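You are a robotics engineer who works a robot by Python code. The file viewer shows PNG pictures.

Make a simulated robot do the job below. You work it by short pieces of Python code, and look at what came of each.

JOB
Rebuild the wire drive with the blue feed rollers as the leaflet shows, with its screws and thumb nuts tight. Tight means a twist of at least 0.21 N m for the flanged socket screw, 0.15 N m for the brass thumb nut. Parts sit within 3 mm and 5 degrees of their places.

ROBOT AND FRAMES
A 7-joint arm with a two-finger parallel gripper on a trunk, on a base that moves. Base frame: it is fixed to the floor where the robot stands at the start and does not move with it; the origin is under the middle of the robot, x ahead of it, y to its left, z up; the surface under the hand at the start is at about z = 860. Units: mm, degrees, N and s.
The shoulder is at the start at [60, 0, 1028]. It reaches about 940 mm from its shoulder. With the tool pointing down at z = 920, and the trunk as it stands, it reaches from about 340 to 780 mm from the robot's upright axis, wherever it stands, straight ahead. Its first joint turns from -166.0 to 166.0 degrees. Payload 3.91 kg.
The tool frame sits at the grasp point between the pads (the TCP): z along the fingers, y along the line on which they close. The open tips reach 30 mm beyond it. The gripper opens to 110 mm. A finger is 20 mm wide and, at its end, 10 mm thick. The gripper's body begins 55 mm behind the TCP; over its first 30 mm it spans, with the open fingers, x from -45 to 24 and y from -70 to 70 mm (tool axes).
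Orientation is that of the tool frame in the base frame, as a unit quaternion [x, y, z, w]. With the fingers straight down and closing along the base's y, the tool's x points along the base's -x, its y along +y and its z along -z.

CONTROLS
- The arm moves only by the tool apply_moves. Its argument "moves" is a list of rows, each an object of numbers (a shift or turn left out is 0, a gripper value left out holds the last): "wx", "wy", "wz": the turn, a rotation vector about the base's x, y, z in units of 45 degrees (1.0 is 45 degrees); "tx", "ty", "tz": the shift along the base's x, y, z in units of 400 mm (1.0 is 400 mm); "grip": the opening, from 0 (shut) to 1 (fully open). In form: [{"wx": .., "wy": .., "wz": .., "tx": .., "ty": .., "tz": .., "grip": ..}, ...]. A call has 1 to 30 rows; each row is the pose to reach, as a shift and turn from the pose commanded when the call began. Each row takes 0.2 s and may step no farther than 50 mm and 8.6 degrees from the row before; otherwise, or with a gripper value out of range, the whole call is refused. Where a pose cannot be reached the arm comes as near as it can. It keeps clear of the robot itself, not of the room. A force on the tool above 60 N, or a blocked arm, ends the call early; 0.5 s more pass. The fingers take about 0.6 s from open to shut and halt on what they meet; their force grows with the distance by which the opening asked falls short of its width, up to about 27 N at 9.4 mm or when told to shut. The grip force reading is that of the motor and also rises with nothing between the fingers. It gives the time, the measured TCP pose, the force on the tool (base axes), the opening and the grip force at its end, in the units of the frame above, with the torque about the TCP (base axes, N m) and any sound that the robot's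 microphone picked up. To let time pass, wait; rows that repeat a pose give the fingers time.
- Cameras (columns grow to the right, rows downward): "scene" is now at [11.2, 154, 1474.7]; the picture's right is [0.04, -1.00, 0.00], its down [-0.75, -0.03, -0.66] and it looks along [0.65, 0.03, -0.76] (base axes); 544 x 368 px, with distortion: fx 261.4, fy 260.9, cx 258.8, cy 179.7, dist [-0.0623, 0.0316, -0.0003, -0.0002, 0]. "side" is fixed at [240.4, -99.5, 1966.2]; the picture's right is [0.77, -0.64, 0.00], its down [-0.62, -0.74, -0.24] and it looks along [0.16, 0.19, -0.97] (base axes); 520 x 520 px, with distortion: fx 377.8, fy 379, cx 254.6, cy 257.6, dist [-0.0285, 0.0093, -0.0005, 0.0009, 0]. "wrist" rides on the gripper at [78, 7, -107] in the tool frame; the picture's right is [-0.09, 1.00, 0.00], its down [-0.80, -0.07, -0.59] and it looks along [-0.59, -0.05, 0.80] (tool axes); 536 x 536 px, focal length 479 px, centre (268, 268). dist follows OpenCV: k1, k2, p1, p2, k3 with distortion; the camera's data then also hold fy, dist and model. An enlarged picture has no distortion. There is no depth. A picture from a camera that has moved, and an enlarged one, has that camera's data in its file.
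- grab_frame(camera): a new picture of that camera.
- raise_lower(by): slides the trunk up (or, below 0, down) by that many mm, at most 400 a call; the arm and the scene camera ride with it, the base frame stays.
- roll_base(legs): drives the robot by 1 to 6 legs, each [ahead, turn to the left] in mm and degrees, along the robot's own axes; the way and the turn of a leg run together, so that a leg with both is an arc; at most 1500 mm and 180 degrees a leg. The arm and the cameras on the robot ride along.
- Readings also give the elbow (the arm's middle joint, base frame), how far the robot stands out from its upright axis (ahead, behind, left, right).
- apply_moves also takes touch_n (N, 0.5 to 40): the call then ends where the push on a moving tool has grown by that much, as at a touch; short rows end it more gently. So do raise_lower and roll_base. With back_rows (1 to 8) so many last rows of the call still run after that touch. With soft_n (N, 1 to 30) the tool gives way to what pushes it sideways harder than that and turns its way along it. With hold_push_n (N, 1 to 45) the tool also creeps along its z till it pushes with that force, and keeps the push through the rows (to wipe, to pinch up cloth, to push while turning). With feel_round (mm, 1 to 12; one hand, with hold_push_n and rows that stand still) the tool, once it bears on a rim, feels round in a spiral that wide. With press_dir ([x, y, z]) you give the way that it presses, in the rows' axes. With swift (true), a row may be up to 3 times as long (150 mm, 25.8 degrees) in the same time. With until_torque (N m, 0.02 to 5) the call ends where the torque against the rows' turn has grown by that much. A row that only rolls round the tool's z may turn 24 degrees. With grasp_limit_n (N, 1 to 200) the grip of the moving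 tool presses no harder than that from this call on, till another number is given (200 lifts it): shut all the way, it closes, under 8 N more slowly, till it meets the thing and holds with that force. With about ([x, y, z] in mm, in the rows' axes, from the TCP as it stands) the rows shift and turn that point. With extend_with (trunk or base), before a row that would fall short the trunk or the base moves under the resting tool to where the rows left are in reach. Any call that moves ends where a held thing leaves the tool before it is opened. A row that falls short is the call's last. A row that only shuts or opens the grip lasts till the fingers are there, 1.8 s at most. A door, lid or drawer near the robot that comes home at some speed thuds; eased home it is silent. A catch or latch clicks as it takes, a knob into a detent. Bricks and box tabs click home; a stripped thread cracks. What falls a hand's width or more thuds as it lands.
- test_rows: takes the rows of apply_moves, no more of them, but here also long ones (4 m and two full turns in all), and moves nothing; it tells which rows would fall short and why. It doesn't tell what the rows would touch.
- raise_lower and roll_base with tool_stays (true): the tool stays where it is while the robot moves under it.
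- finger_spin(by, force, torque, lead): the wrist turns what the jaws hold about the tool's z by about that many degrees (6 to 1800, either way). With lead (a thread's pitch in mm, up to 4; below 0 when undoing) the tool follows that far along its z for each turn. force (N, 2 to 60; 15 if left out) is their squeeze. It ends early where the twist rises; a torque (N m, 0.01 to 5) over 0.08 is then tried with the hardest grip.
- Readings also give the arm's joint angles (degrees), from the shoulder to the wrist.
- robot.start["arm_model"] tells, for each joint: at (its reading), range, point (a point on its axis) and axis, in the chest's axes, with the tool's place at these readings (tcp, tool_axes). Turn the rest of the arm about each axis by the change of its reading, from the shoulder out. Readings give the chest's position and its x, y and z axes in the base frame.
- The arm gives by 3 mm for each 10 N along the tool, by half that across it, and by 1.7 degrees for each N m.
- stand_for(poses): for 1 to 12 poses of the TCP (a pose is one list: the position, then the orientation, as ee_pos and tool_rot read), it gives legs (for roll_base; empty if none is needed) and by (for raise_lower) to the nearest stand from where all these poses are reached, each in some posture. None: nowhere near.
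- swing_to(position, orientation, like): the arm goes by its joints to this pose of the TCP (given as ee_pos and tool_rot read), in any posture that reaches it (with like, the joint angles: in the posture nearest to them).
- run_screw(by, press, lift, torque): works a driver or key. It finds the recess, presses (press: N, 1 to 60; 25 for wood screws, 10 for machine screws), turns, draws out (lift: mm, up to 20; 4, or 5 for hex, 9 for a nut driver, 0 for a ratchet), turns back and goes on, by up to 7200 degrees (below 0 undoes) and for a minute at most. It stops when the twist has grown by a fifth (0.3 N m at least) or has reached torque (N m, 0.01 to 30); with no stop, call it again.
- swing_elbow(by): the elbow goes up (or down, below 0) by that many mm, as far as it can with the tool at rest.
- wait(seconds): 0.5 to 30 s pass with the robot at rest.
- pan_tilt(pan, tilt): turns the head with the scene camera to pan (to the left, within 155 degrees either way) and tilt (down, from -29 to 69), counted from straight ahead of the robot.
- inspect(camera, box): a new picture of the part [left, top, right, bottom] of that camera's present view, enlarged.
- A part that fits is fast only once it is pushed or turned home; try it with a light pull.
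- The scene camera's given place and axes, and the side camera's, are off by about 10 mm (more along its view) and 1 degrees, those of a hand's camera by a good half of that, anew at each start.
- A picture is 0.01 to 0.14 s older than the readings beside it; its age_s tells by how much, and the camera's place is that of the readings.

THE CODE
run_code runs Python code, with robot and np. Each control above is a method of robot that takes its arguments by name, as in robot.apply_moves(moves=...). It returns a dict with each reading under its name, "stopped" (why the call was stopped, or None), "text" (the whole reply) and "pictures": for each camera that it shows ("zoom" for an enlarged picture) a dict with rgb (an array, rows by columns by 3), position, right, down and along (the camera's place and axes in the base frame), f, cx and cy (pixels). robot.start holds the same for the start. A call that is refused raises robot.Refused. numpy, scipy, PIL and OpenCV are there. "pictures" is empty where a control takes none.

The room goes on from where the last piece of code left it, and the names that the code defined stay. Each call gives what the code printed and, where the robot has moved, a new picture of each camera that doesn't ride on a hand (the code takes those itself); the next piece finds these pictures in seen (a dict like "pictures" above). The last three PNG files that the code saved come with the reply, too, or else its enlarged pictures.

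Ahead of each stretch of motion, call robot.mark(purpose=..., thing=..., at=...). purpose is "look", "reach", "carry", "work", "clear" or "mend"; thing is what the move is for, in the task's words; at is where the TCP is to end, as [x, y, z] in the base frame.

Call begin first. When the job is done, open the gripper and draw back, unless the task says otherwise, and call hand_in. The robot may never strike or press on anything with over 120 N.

Request:
begin()

```text
The code runs in /workdir/runs/start0.
t: 0.0
ee_pos: [353.9, 212.1, 1208.7]
tool_rot: [0.0, 1.0, 0.0, 0.0]
wrist_force: [0.7, -0.8, -0.2]
ft_torque: [0.01, 0.01, 0.0]
width: 110.0
gripper_force: 0.0
joint angles: [-33.2, -4.3, 2.3, 99.7, 0.2, 84.5, 35.5]
elbow: [67.6, 7.1, 1407.1]
trunk travel left (down, up): [-473.0, 137.0]
robot x, y, heading: [-2.2, -0.2, 0.1]
stands out: [408.0, 250.0, 281.0, 258.0]
chest position: [-0.1, 0.5, 1027.2]
chest axes: [[1.0, 0.0, 0.0], [0.0, 1.0, -0.0001], [0.0, 0.0001, 1.0]]
head pan, tilt: [2.5, 49.0]
at 0 s; pictures: scene, side
```

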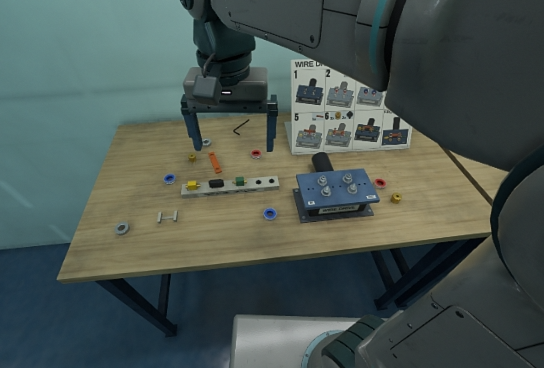

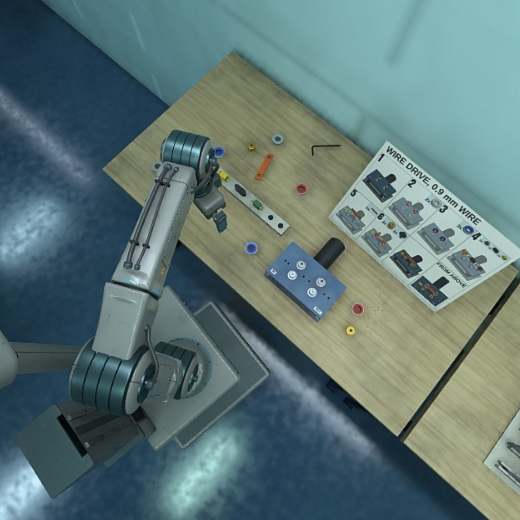

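```python
from PIL import Image
import cv2
def save(p,name,scale=1):
    im=Image.fromarray(p['rgb'] if isinstance(p,dict) else p)
    if scale!=1: im=im.resize((int(im.width*scale),int(im.height*scale)),Image.LANCZOS)
    im.save(name)
print(robot.start.keys())
print(robot.start['arm_model'])
r=robot.inspect(camera='side',box=[325,130,520,325]); z=r['pictures']['zoom']; print(r['text']); print({k:v for k,v in z.items() if k!='rgb'}, z['rgb'].shape)
save(z,'a.png')
r=robot.inspect(camera='scene',box=[280,50,420,160]); z=r['pictures']['zoom'];save(z,'b.png')
r=robot.grab_frame(camera='wrist'); save(r['pictures']['wrist'],'c.png')
```

```text
dict_keys(['stopped', 'text', 't', 'ee_pos', 'tool_rot', 'wrist_force', 'ft_torque', 'width', 'gripper_force', 'joint angles', 'elbow', 'trunk travel left (down, up)', 'robot x, y, heading', 'stands out', 'chest position', 'chest axes', 'head pan, tilt', 'pictures', 'arm_model'])
{'at': [-33.19, -4.26, 2.32, 99.75, 0.17, 84.5, 35.47], 'range': [[-164.0, 164.0], [-84.0, 118.0], [-147.0, 147.0], [2.0, 147.0], [-164.0, 164.0], [-115.0, 115.0], [-172.0, 172.0]], 'point': [[60.0, -0.1, -159.9], [60.0, -0.1, 0.1], [52.9, -4.8, 113.7], [67.1, 6.3, 381.8], [160.7, 73.2, 408.7], [353.6, 210.7, 386.0], [353.6, 210.7, 316.0]], 'axis': [[0.0, 0.0001, -1.0], [-0.5474, 0.8369, 0.0001], [-0.0621, -0.0408, 0.9972], [-0.5807, 0.8141, -0.0029], [0.8106, 0.5778, -0.0957], [-0.5804, 0.8143, 0.0001], [0.0001, 0.0001, -1.0]], 'slides': [False, False, False, False, False, False, False], 'tcp': [353.7, 210.7, 181.0], 'tool_axes': [[-1.0, -0.0001, -0.0001], [-0.0001, 1.0, 0.0001], [0.0001, 0.0001, -1.0]]}
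2.62 times; it has an f, cx and cy of its own
{'position': array([ 240.4,  -99.5, 1966.2]), 'right': array([ 0.7666, -0.6421,  0.    ]), 'down': array([-0.6231, -0.7438, -0.2418]), 'along': array([ 0.1553,  0.1854, -0.9703]), 'f': 991.5, 'cx': -184.9, 'cy': 339.5, 'age_s': 0.072} (520, 520, 3)
at 0 s; pictures: a.png, b.png, c.png
```

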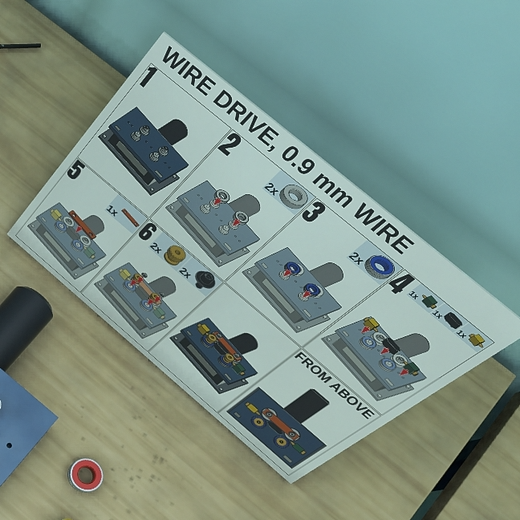

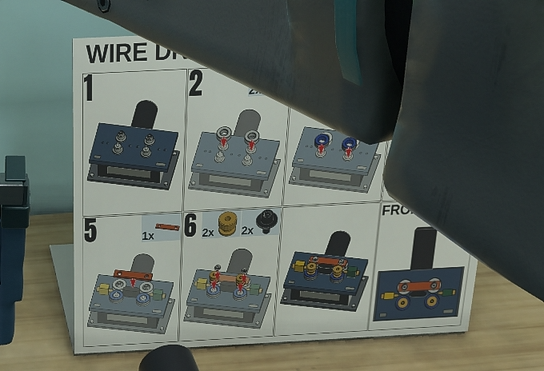

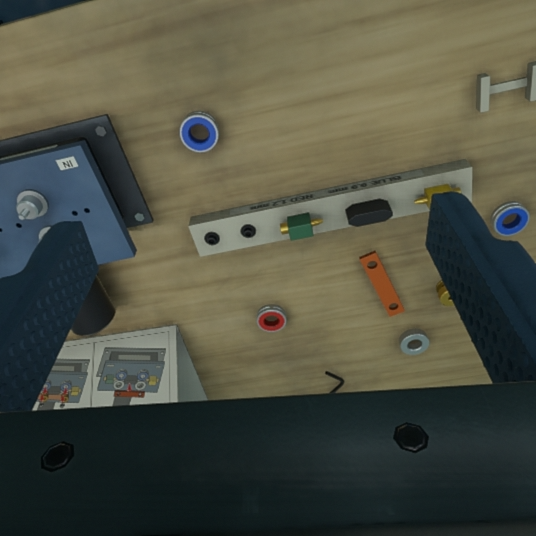

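```python
def zoom(cam,box):
    r=robot.inspect(camera=cam,box=[float(b) for b in box]); return r['pictures']['zoom']
def rot(im,a):
    return np.array(Image.fromarray(im).rotate(a,Image.BICUBIC))
def tile(ims,n,name,scale=1):
    h=max(i.shape[0] for i in ims); w=max(i.shape[1] for i in ims)
    rows=(len(ims)+n-1)//n
    T=np.zeros((rows*h,n*w,3),np.uint8)
    for k,i in enumerate(ims): T[k//n*h:k//n*h+i.shape[0],k%n*w:k%n*w+i.shape[1]]=i
    save(T,name,scale)
cs=[(381,181),(412,207),(443,232),(474,258),(352,214),(383,237),(408,261),(435,287)]
ims=[rot(zoom('side',[x-30,y-30,x+30,y+30])['rgb'],38) for x,y in cs]
tile(ims[:4],2,'a.png',1.4); tile(ims[4:],2,'b.png',1.4)
ims=[zoom('scene',b)['rgb'] for b in ([292,105,360,151],[345,105,413,151],[290,65,360,112],[330,65,400,112])]
tile(ims,2,'c.png',1.5)
```

```text
at 0 s; pictures: a.png, b.png, c.png
```

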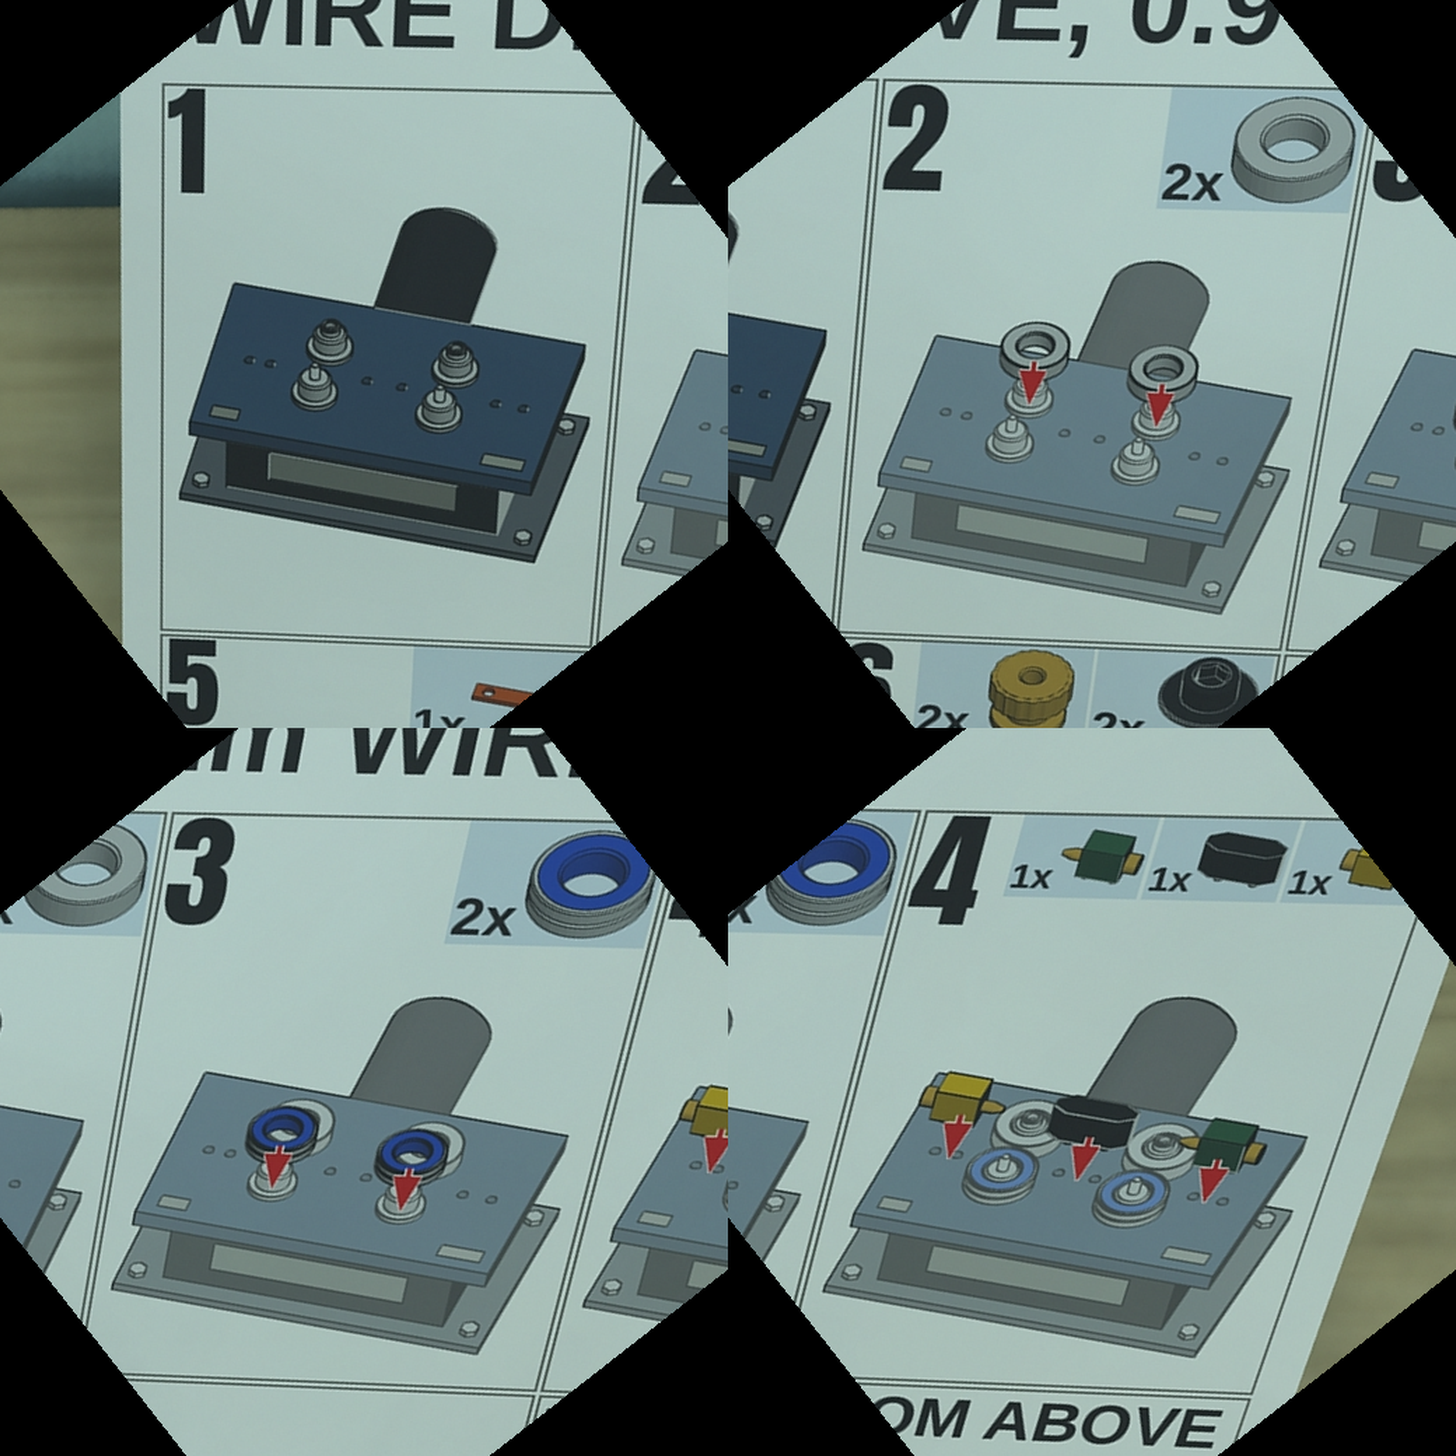

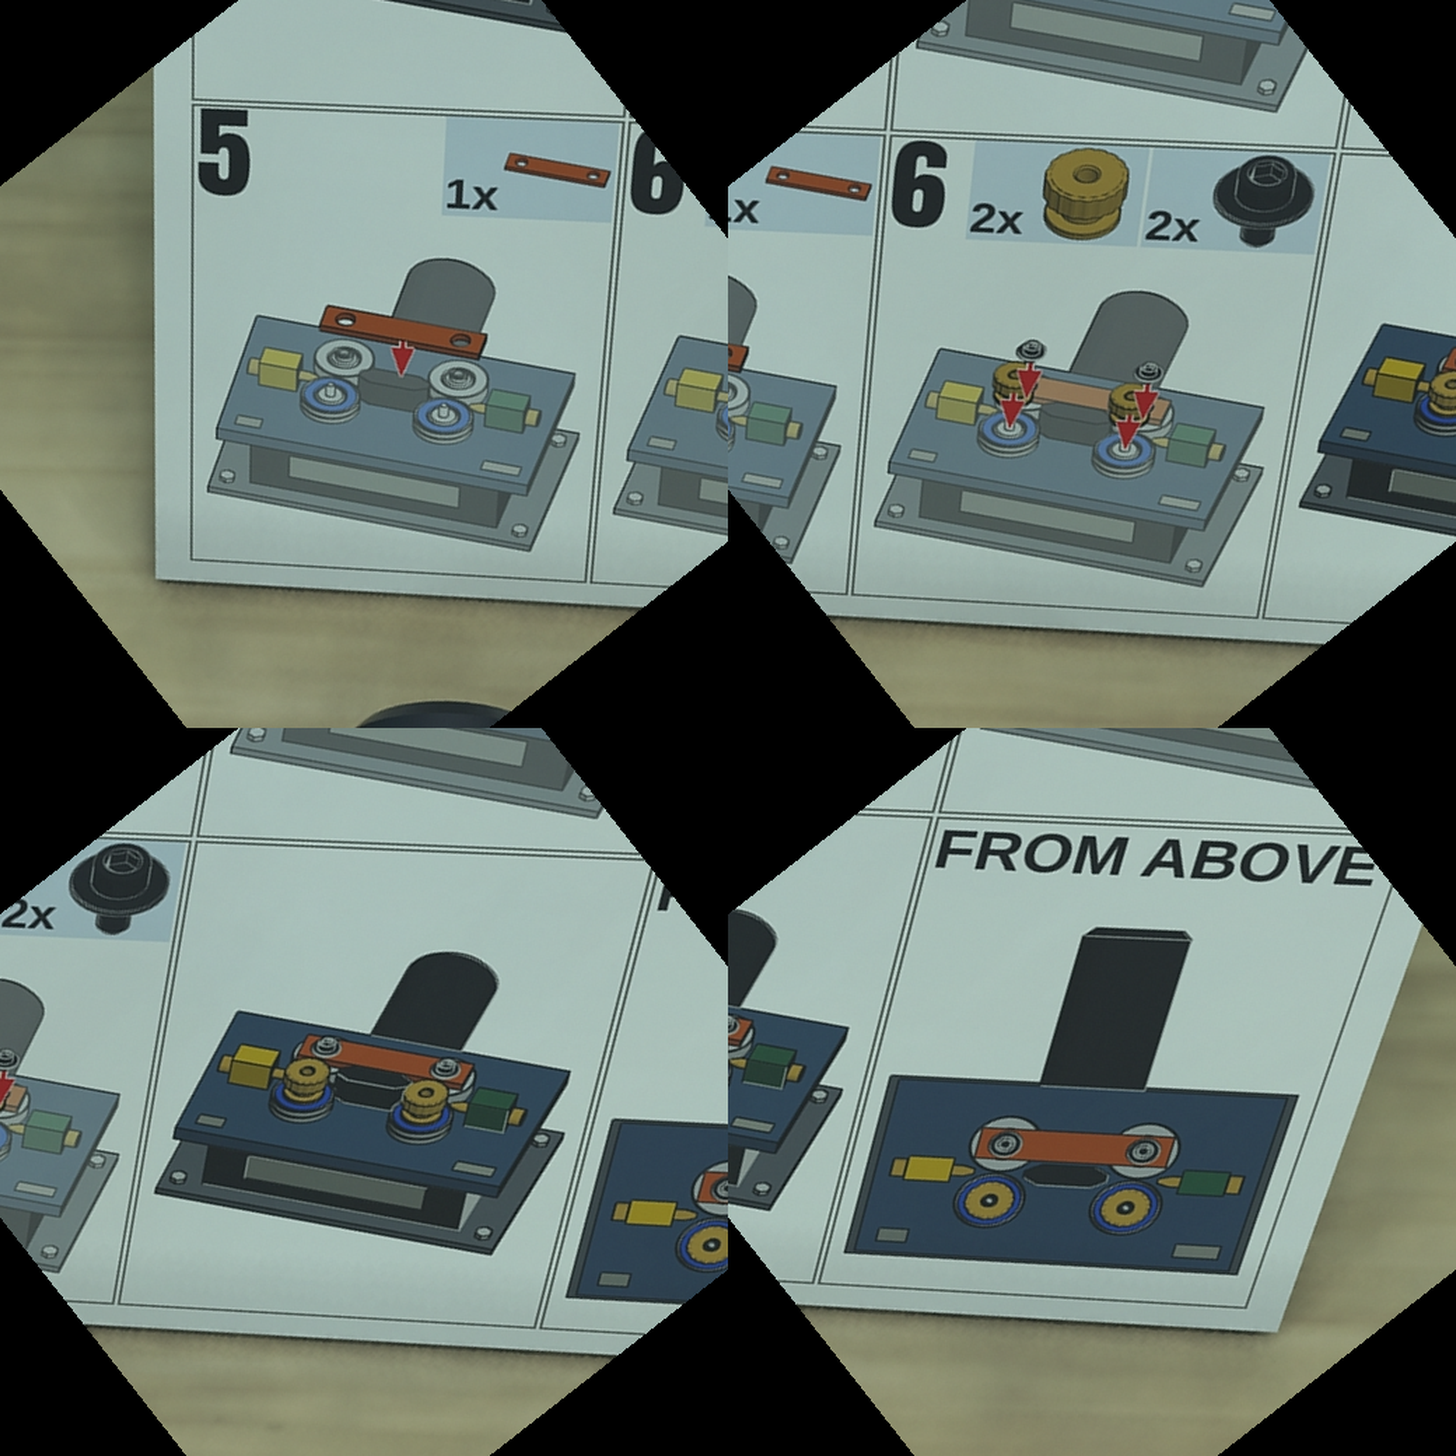

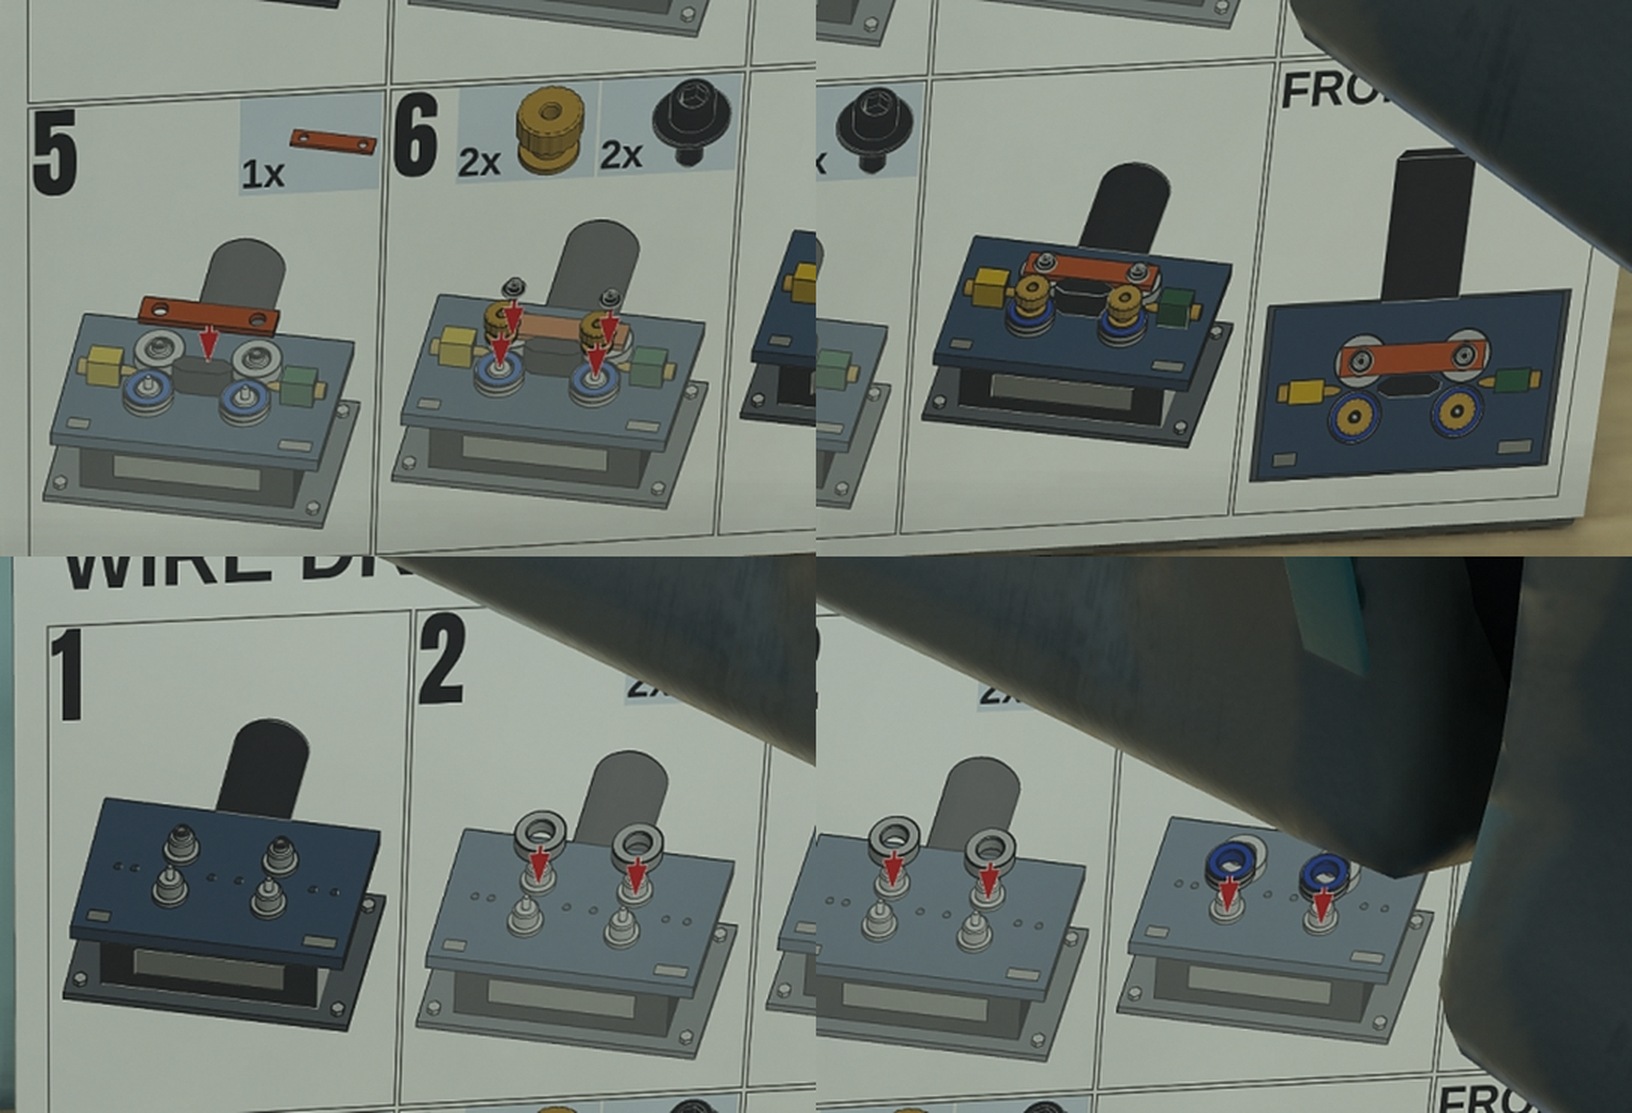

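```python
Z={}
Z['sc_drive']=zoom('scene',[285,150,400,228])
Z['sc_rack']=zoom('scene',[175,145,290,223])
Z['sc_left']=zoom('scene',[105,170,205,238])
Z['sc_back']=zoom('scene',[180,110,270,171])
tile([Z[k]['rgb'] for k in ['sc_drive','sc_rack','sc_left','sc_back']],2,'a.png',1.5)
Z['si_drive']=zoom('side',[260,232,356,328])
Z['si_rack']=zoom('side',[210,150,300,240])
Z['si_back']=zoom('side',[265,120,350,205])
Z['si_right']=zoom('side',[320,285,390,355])
tile([Z[k]['rgb'] for k in ['si_drive','si_rack','si_back','si_right']],2,'b.png',1.5)
Z['w0a']=zoom('wrist',[180,150,340,310])
Z['w0b']=zoom('wrist',[330,150,490,310])
Z['w0c']=zoom('wrist',[0,110,160,270])
Z['w0d']=zoom('wrist',[430,30,536,136])
tile([Z[k]['rgb'] for k in ['w0a','w0b','w0c','w0d']],2,'c.png',1.5)
```

```text
at 0 s; pictures: a.png, b.png, c.png
```

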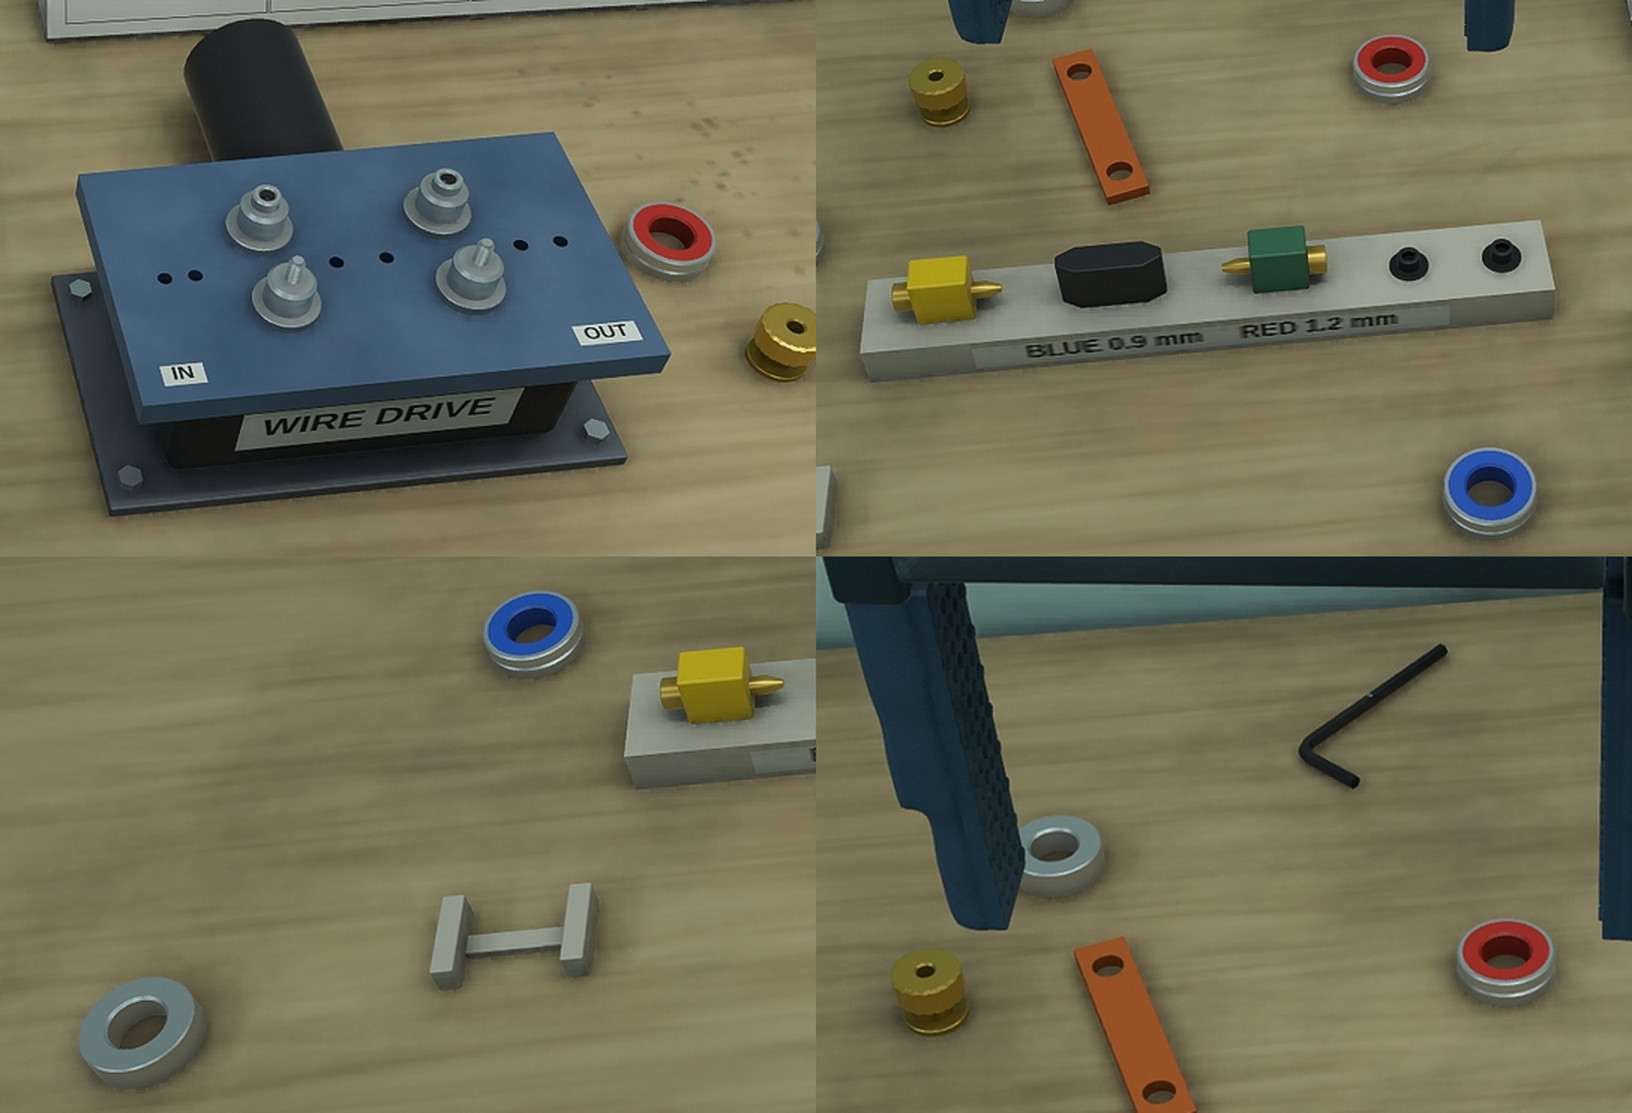

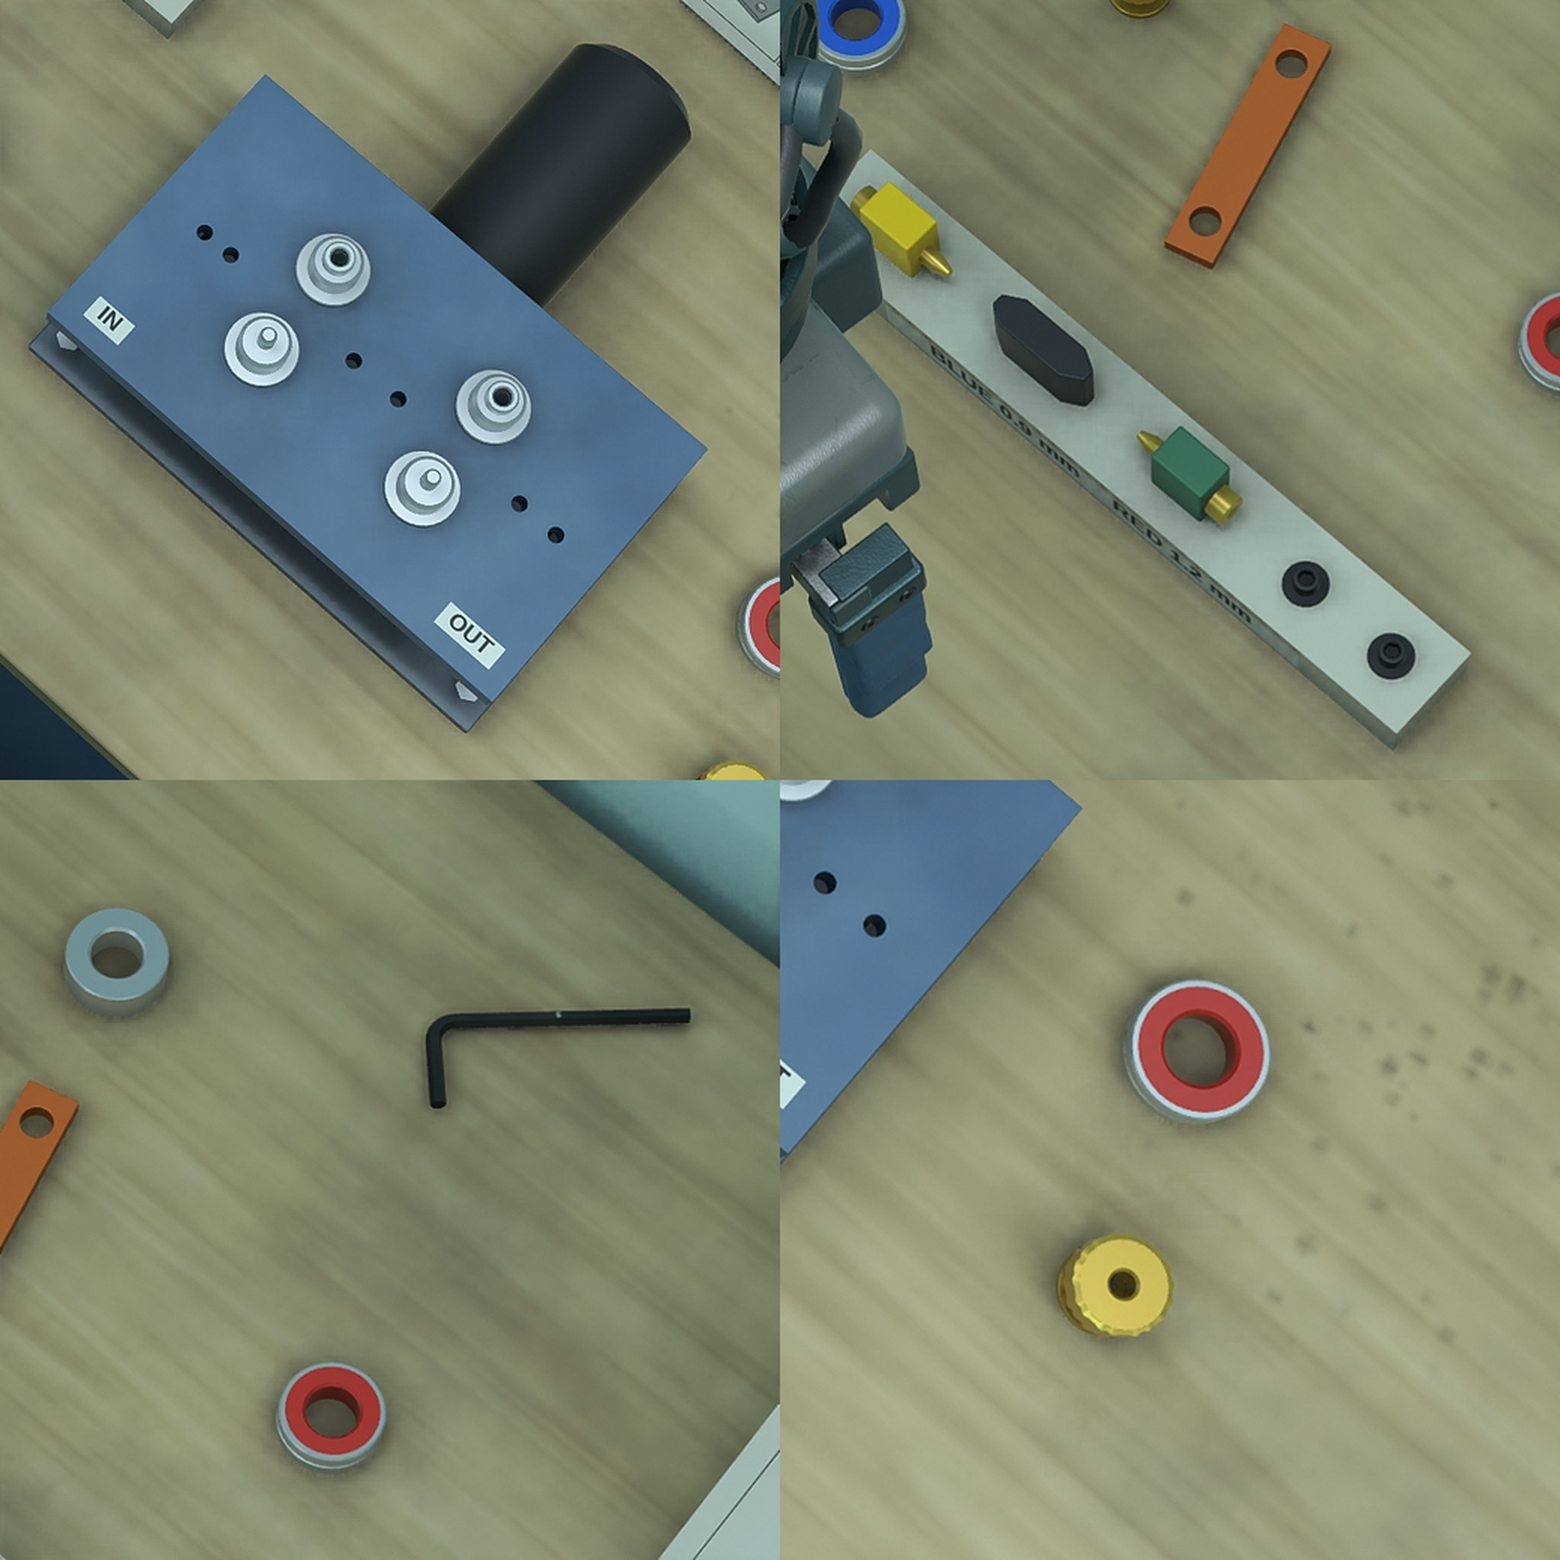

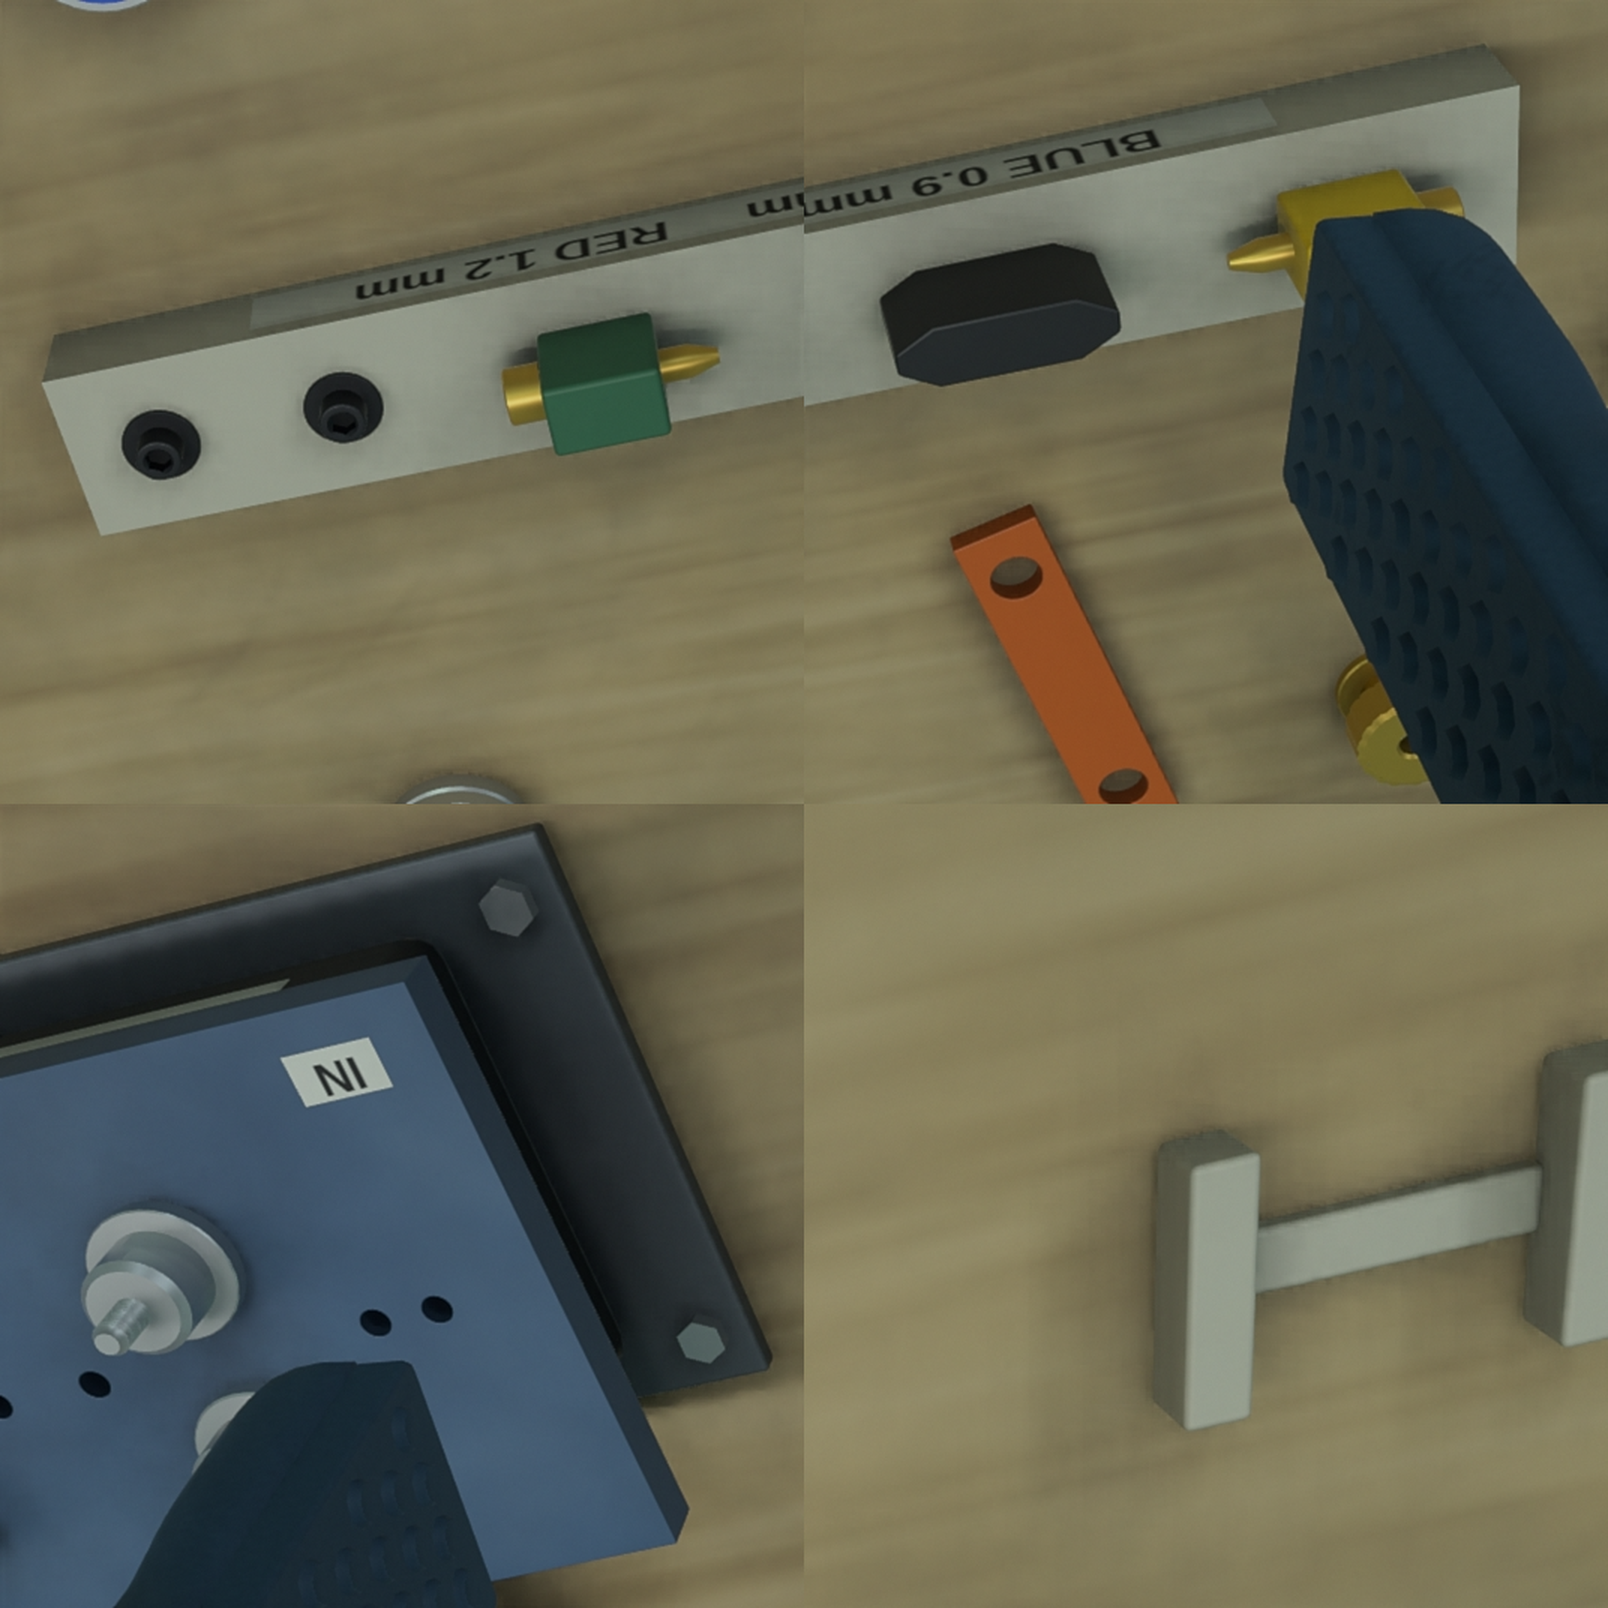

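```python
a=zoom('side',[430,400,520,520]); b=zoom('side',[302,128,350,176]); c=zoom('scene',[215,108,270,145]); d=zoom('side',[455,225,520,290])
Z['si_key']=b; Z['sc_key']=c
tile([a['rgb'],b['rgb'],c['rgb'],d['rgb']],2,'a.png',1.4)
for k in robot.start['pictures']: print(k,{kk:v for kk,v in robot.start['pictures'][k].items() if kk!='rgb'})
r=robot.grab_frame(camera='wrist'); W0=r['pictures']['wrist']; print({kk:v for kk,v in W0.items() if kk!='rgb'}); print(r['text'])
print({kk:v for kk,v in Z['w0a'].items() if kk!='rgb'})
print([m for m in dir(robot) if not m.startswith('_')])
```

```text
scene {'position': array([  11.2,  154. , 1474.7]), 'right': array([ 4.340e-02, -9.991e-01,  1.000e-04]), 'down': array([-0.7545, -0.0329, -0.6555]), 'along': array([ 0.6549,  0.0284, -0.7552]), 'f': 261.4, 'cx': 258.8, 'cy': 179.7, 'fy': 260.9, 'dist': array([-0.0623,  0.0316, -0.0003, -0.0002,  0.    ]), 'model': 'radial', 'age_s': 0.07}
wrist {'position': array([ 275.6,  217.5, 1316.1]), 'right': array([ 8.86e-02,  9.96e-01, -4.00e-04]), 'down': array([ 0.801 , -0.071 ,  0.5945]), 'along': array([ 0.5921, -0.053 , -0.8041]), 'f': 478.9, 'cx': 268.0, 'cy': 268.0, 'age_s': 0.085}
side {'position': array([ 240.4,  -99.5, 1966.2]), 'right': array([ 0.7666, -0.6421,  0.    ]), 'down': array([-0.6231, -0.7438, -0.2418]), 'along': array([ 0.1553,  0.1854, -0.9703]), 'f': 377.8, 'cx': 254.6, 'cy': 257.6, 'fy': 379.0, 'dist': array([-0.0285,  0.0093, -0.0005,  0.0009,  0.    ]), 'model': 'radial', 'age_s': 0.072}
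{'position': array([ 275.6,  217.5, 1316.1]), 'right': array([ 8.86e-02,  9.96e-01, -4.00e-04]), 'down': array([ 0.801 , -0.071 ,  0.5945]), 'along': array([ 0.5921, -0.053 , -0.8041]), 'f': 478.9, 'cx': 268.0, 'cy': 268.0, 'age_s': 0.085}
taken
{'position': array([ 275.6,  217.5, 1316.1]), 'right': array([ 8.86e-02,  9.96e-01, -4.00e-04]), 'down': array([ 0.801 , -0.071 ,  0.5945]), 'along': array([ 0.5921, -0.053 , -0.8041]), 'f': 1604.2, 'cx': 294.8, 'cy': 395.3, 'age_s': 0.085}
['Refused', 'start']
at 0 s; pictures: a.png
```

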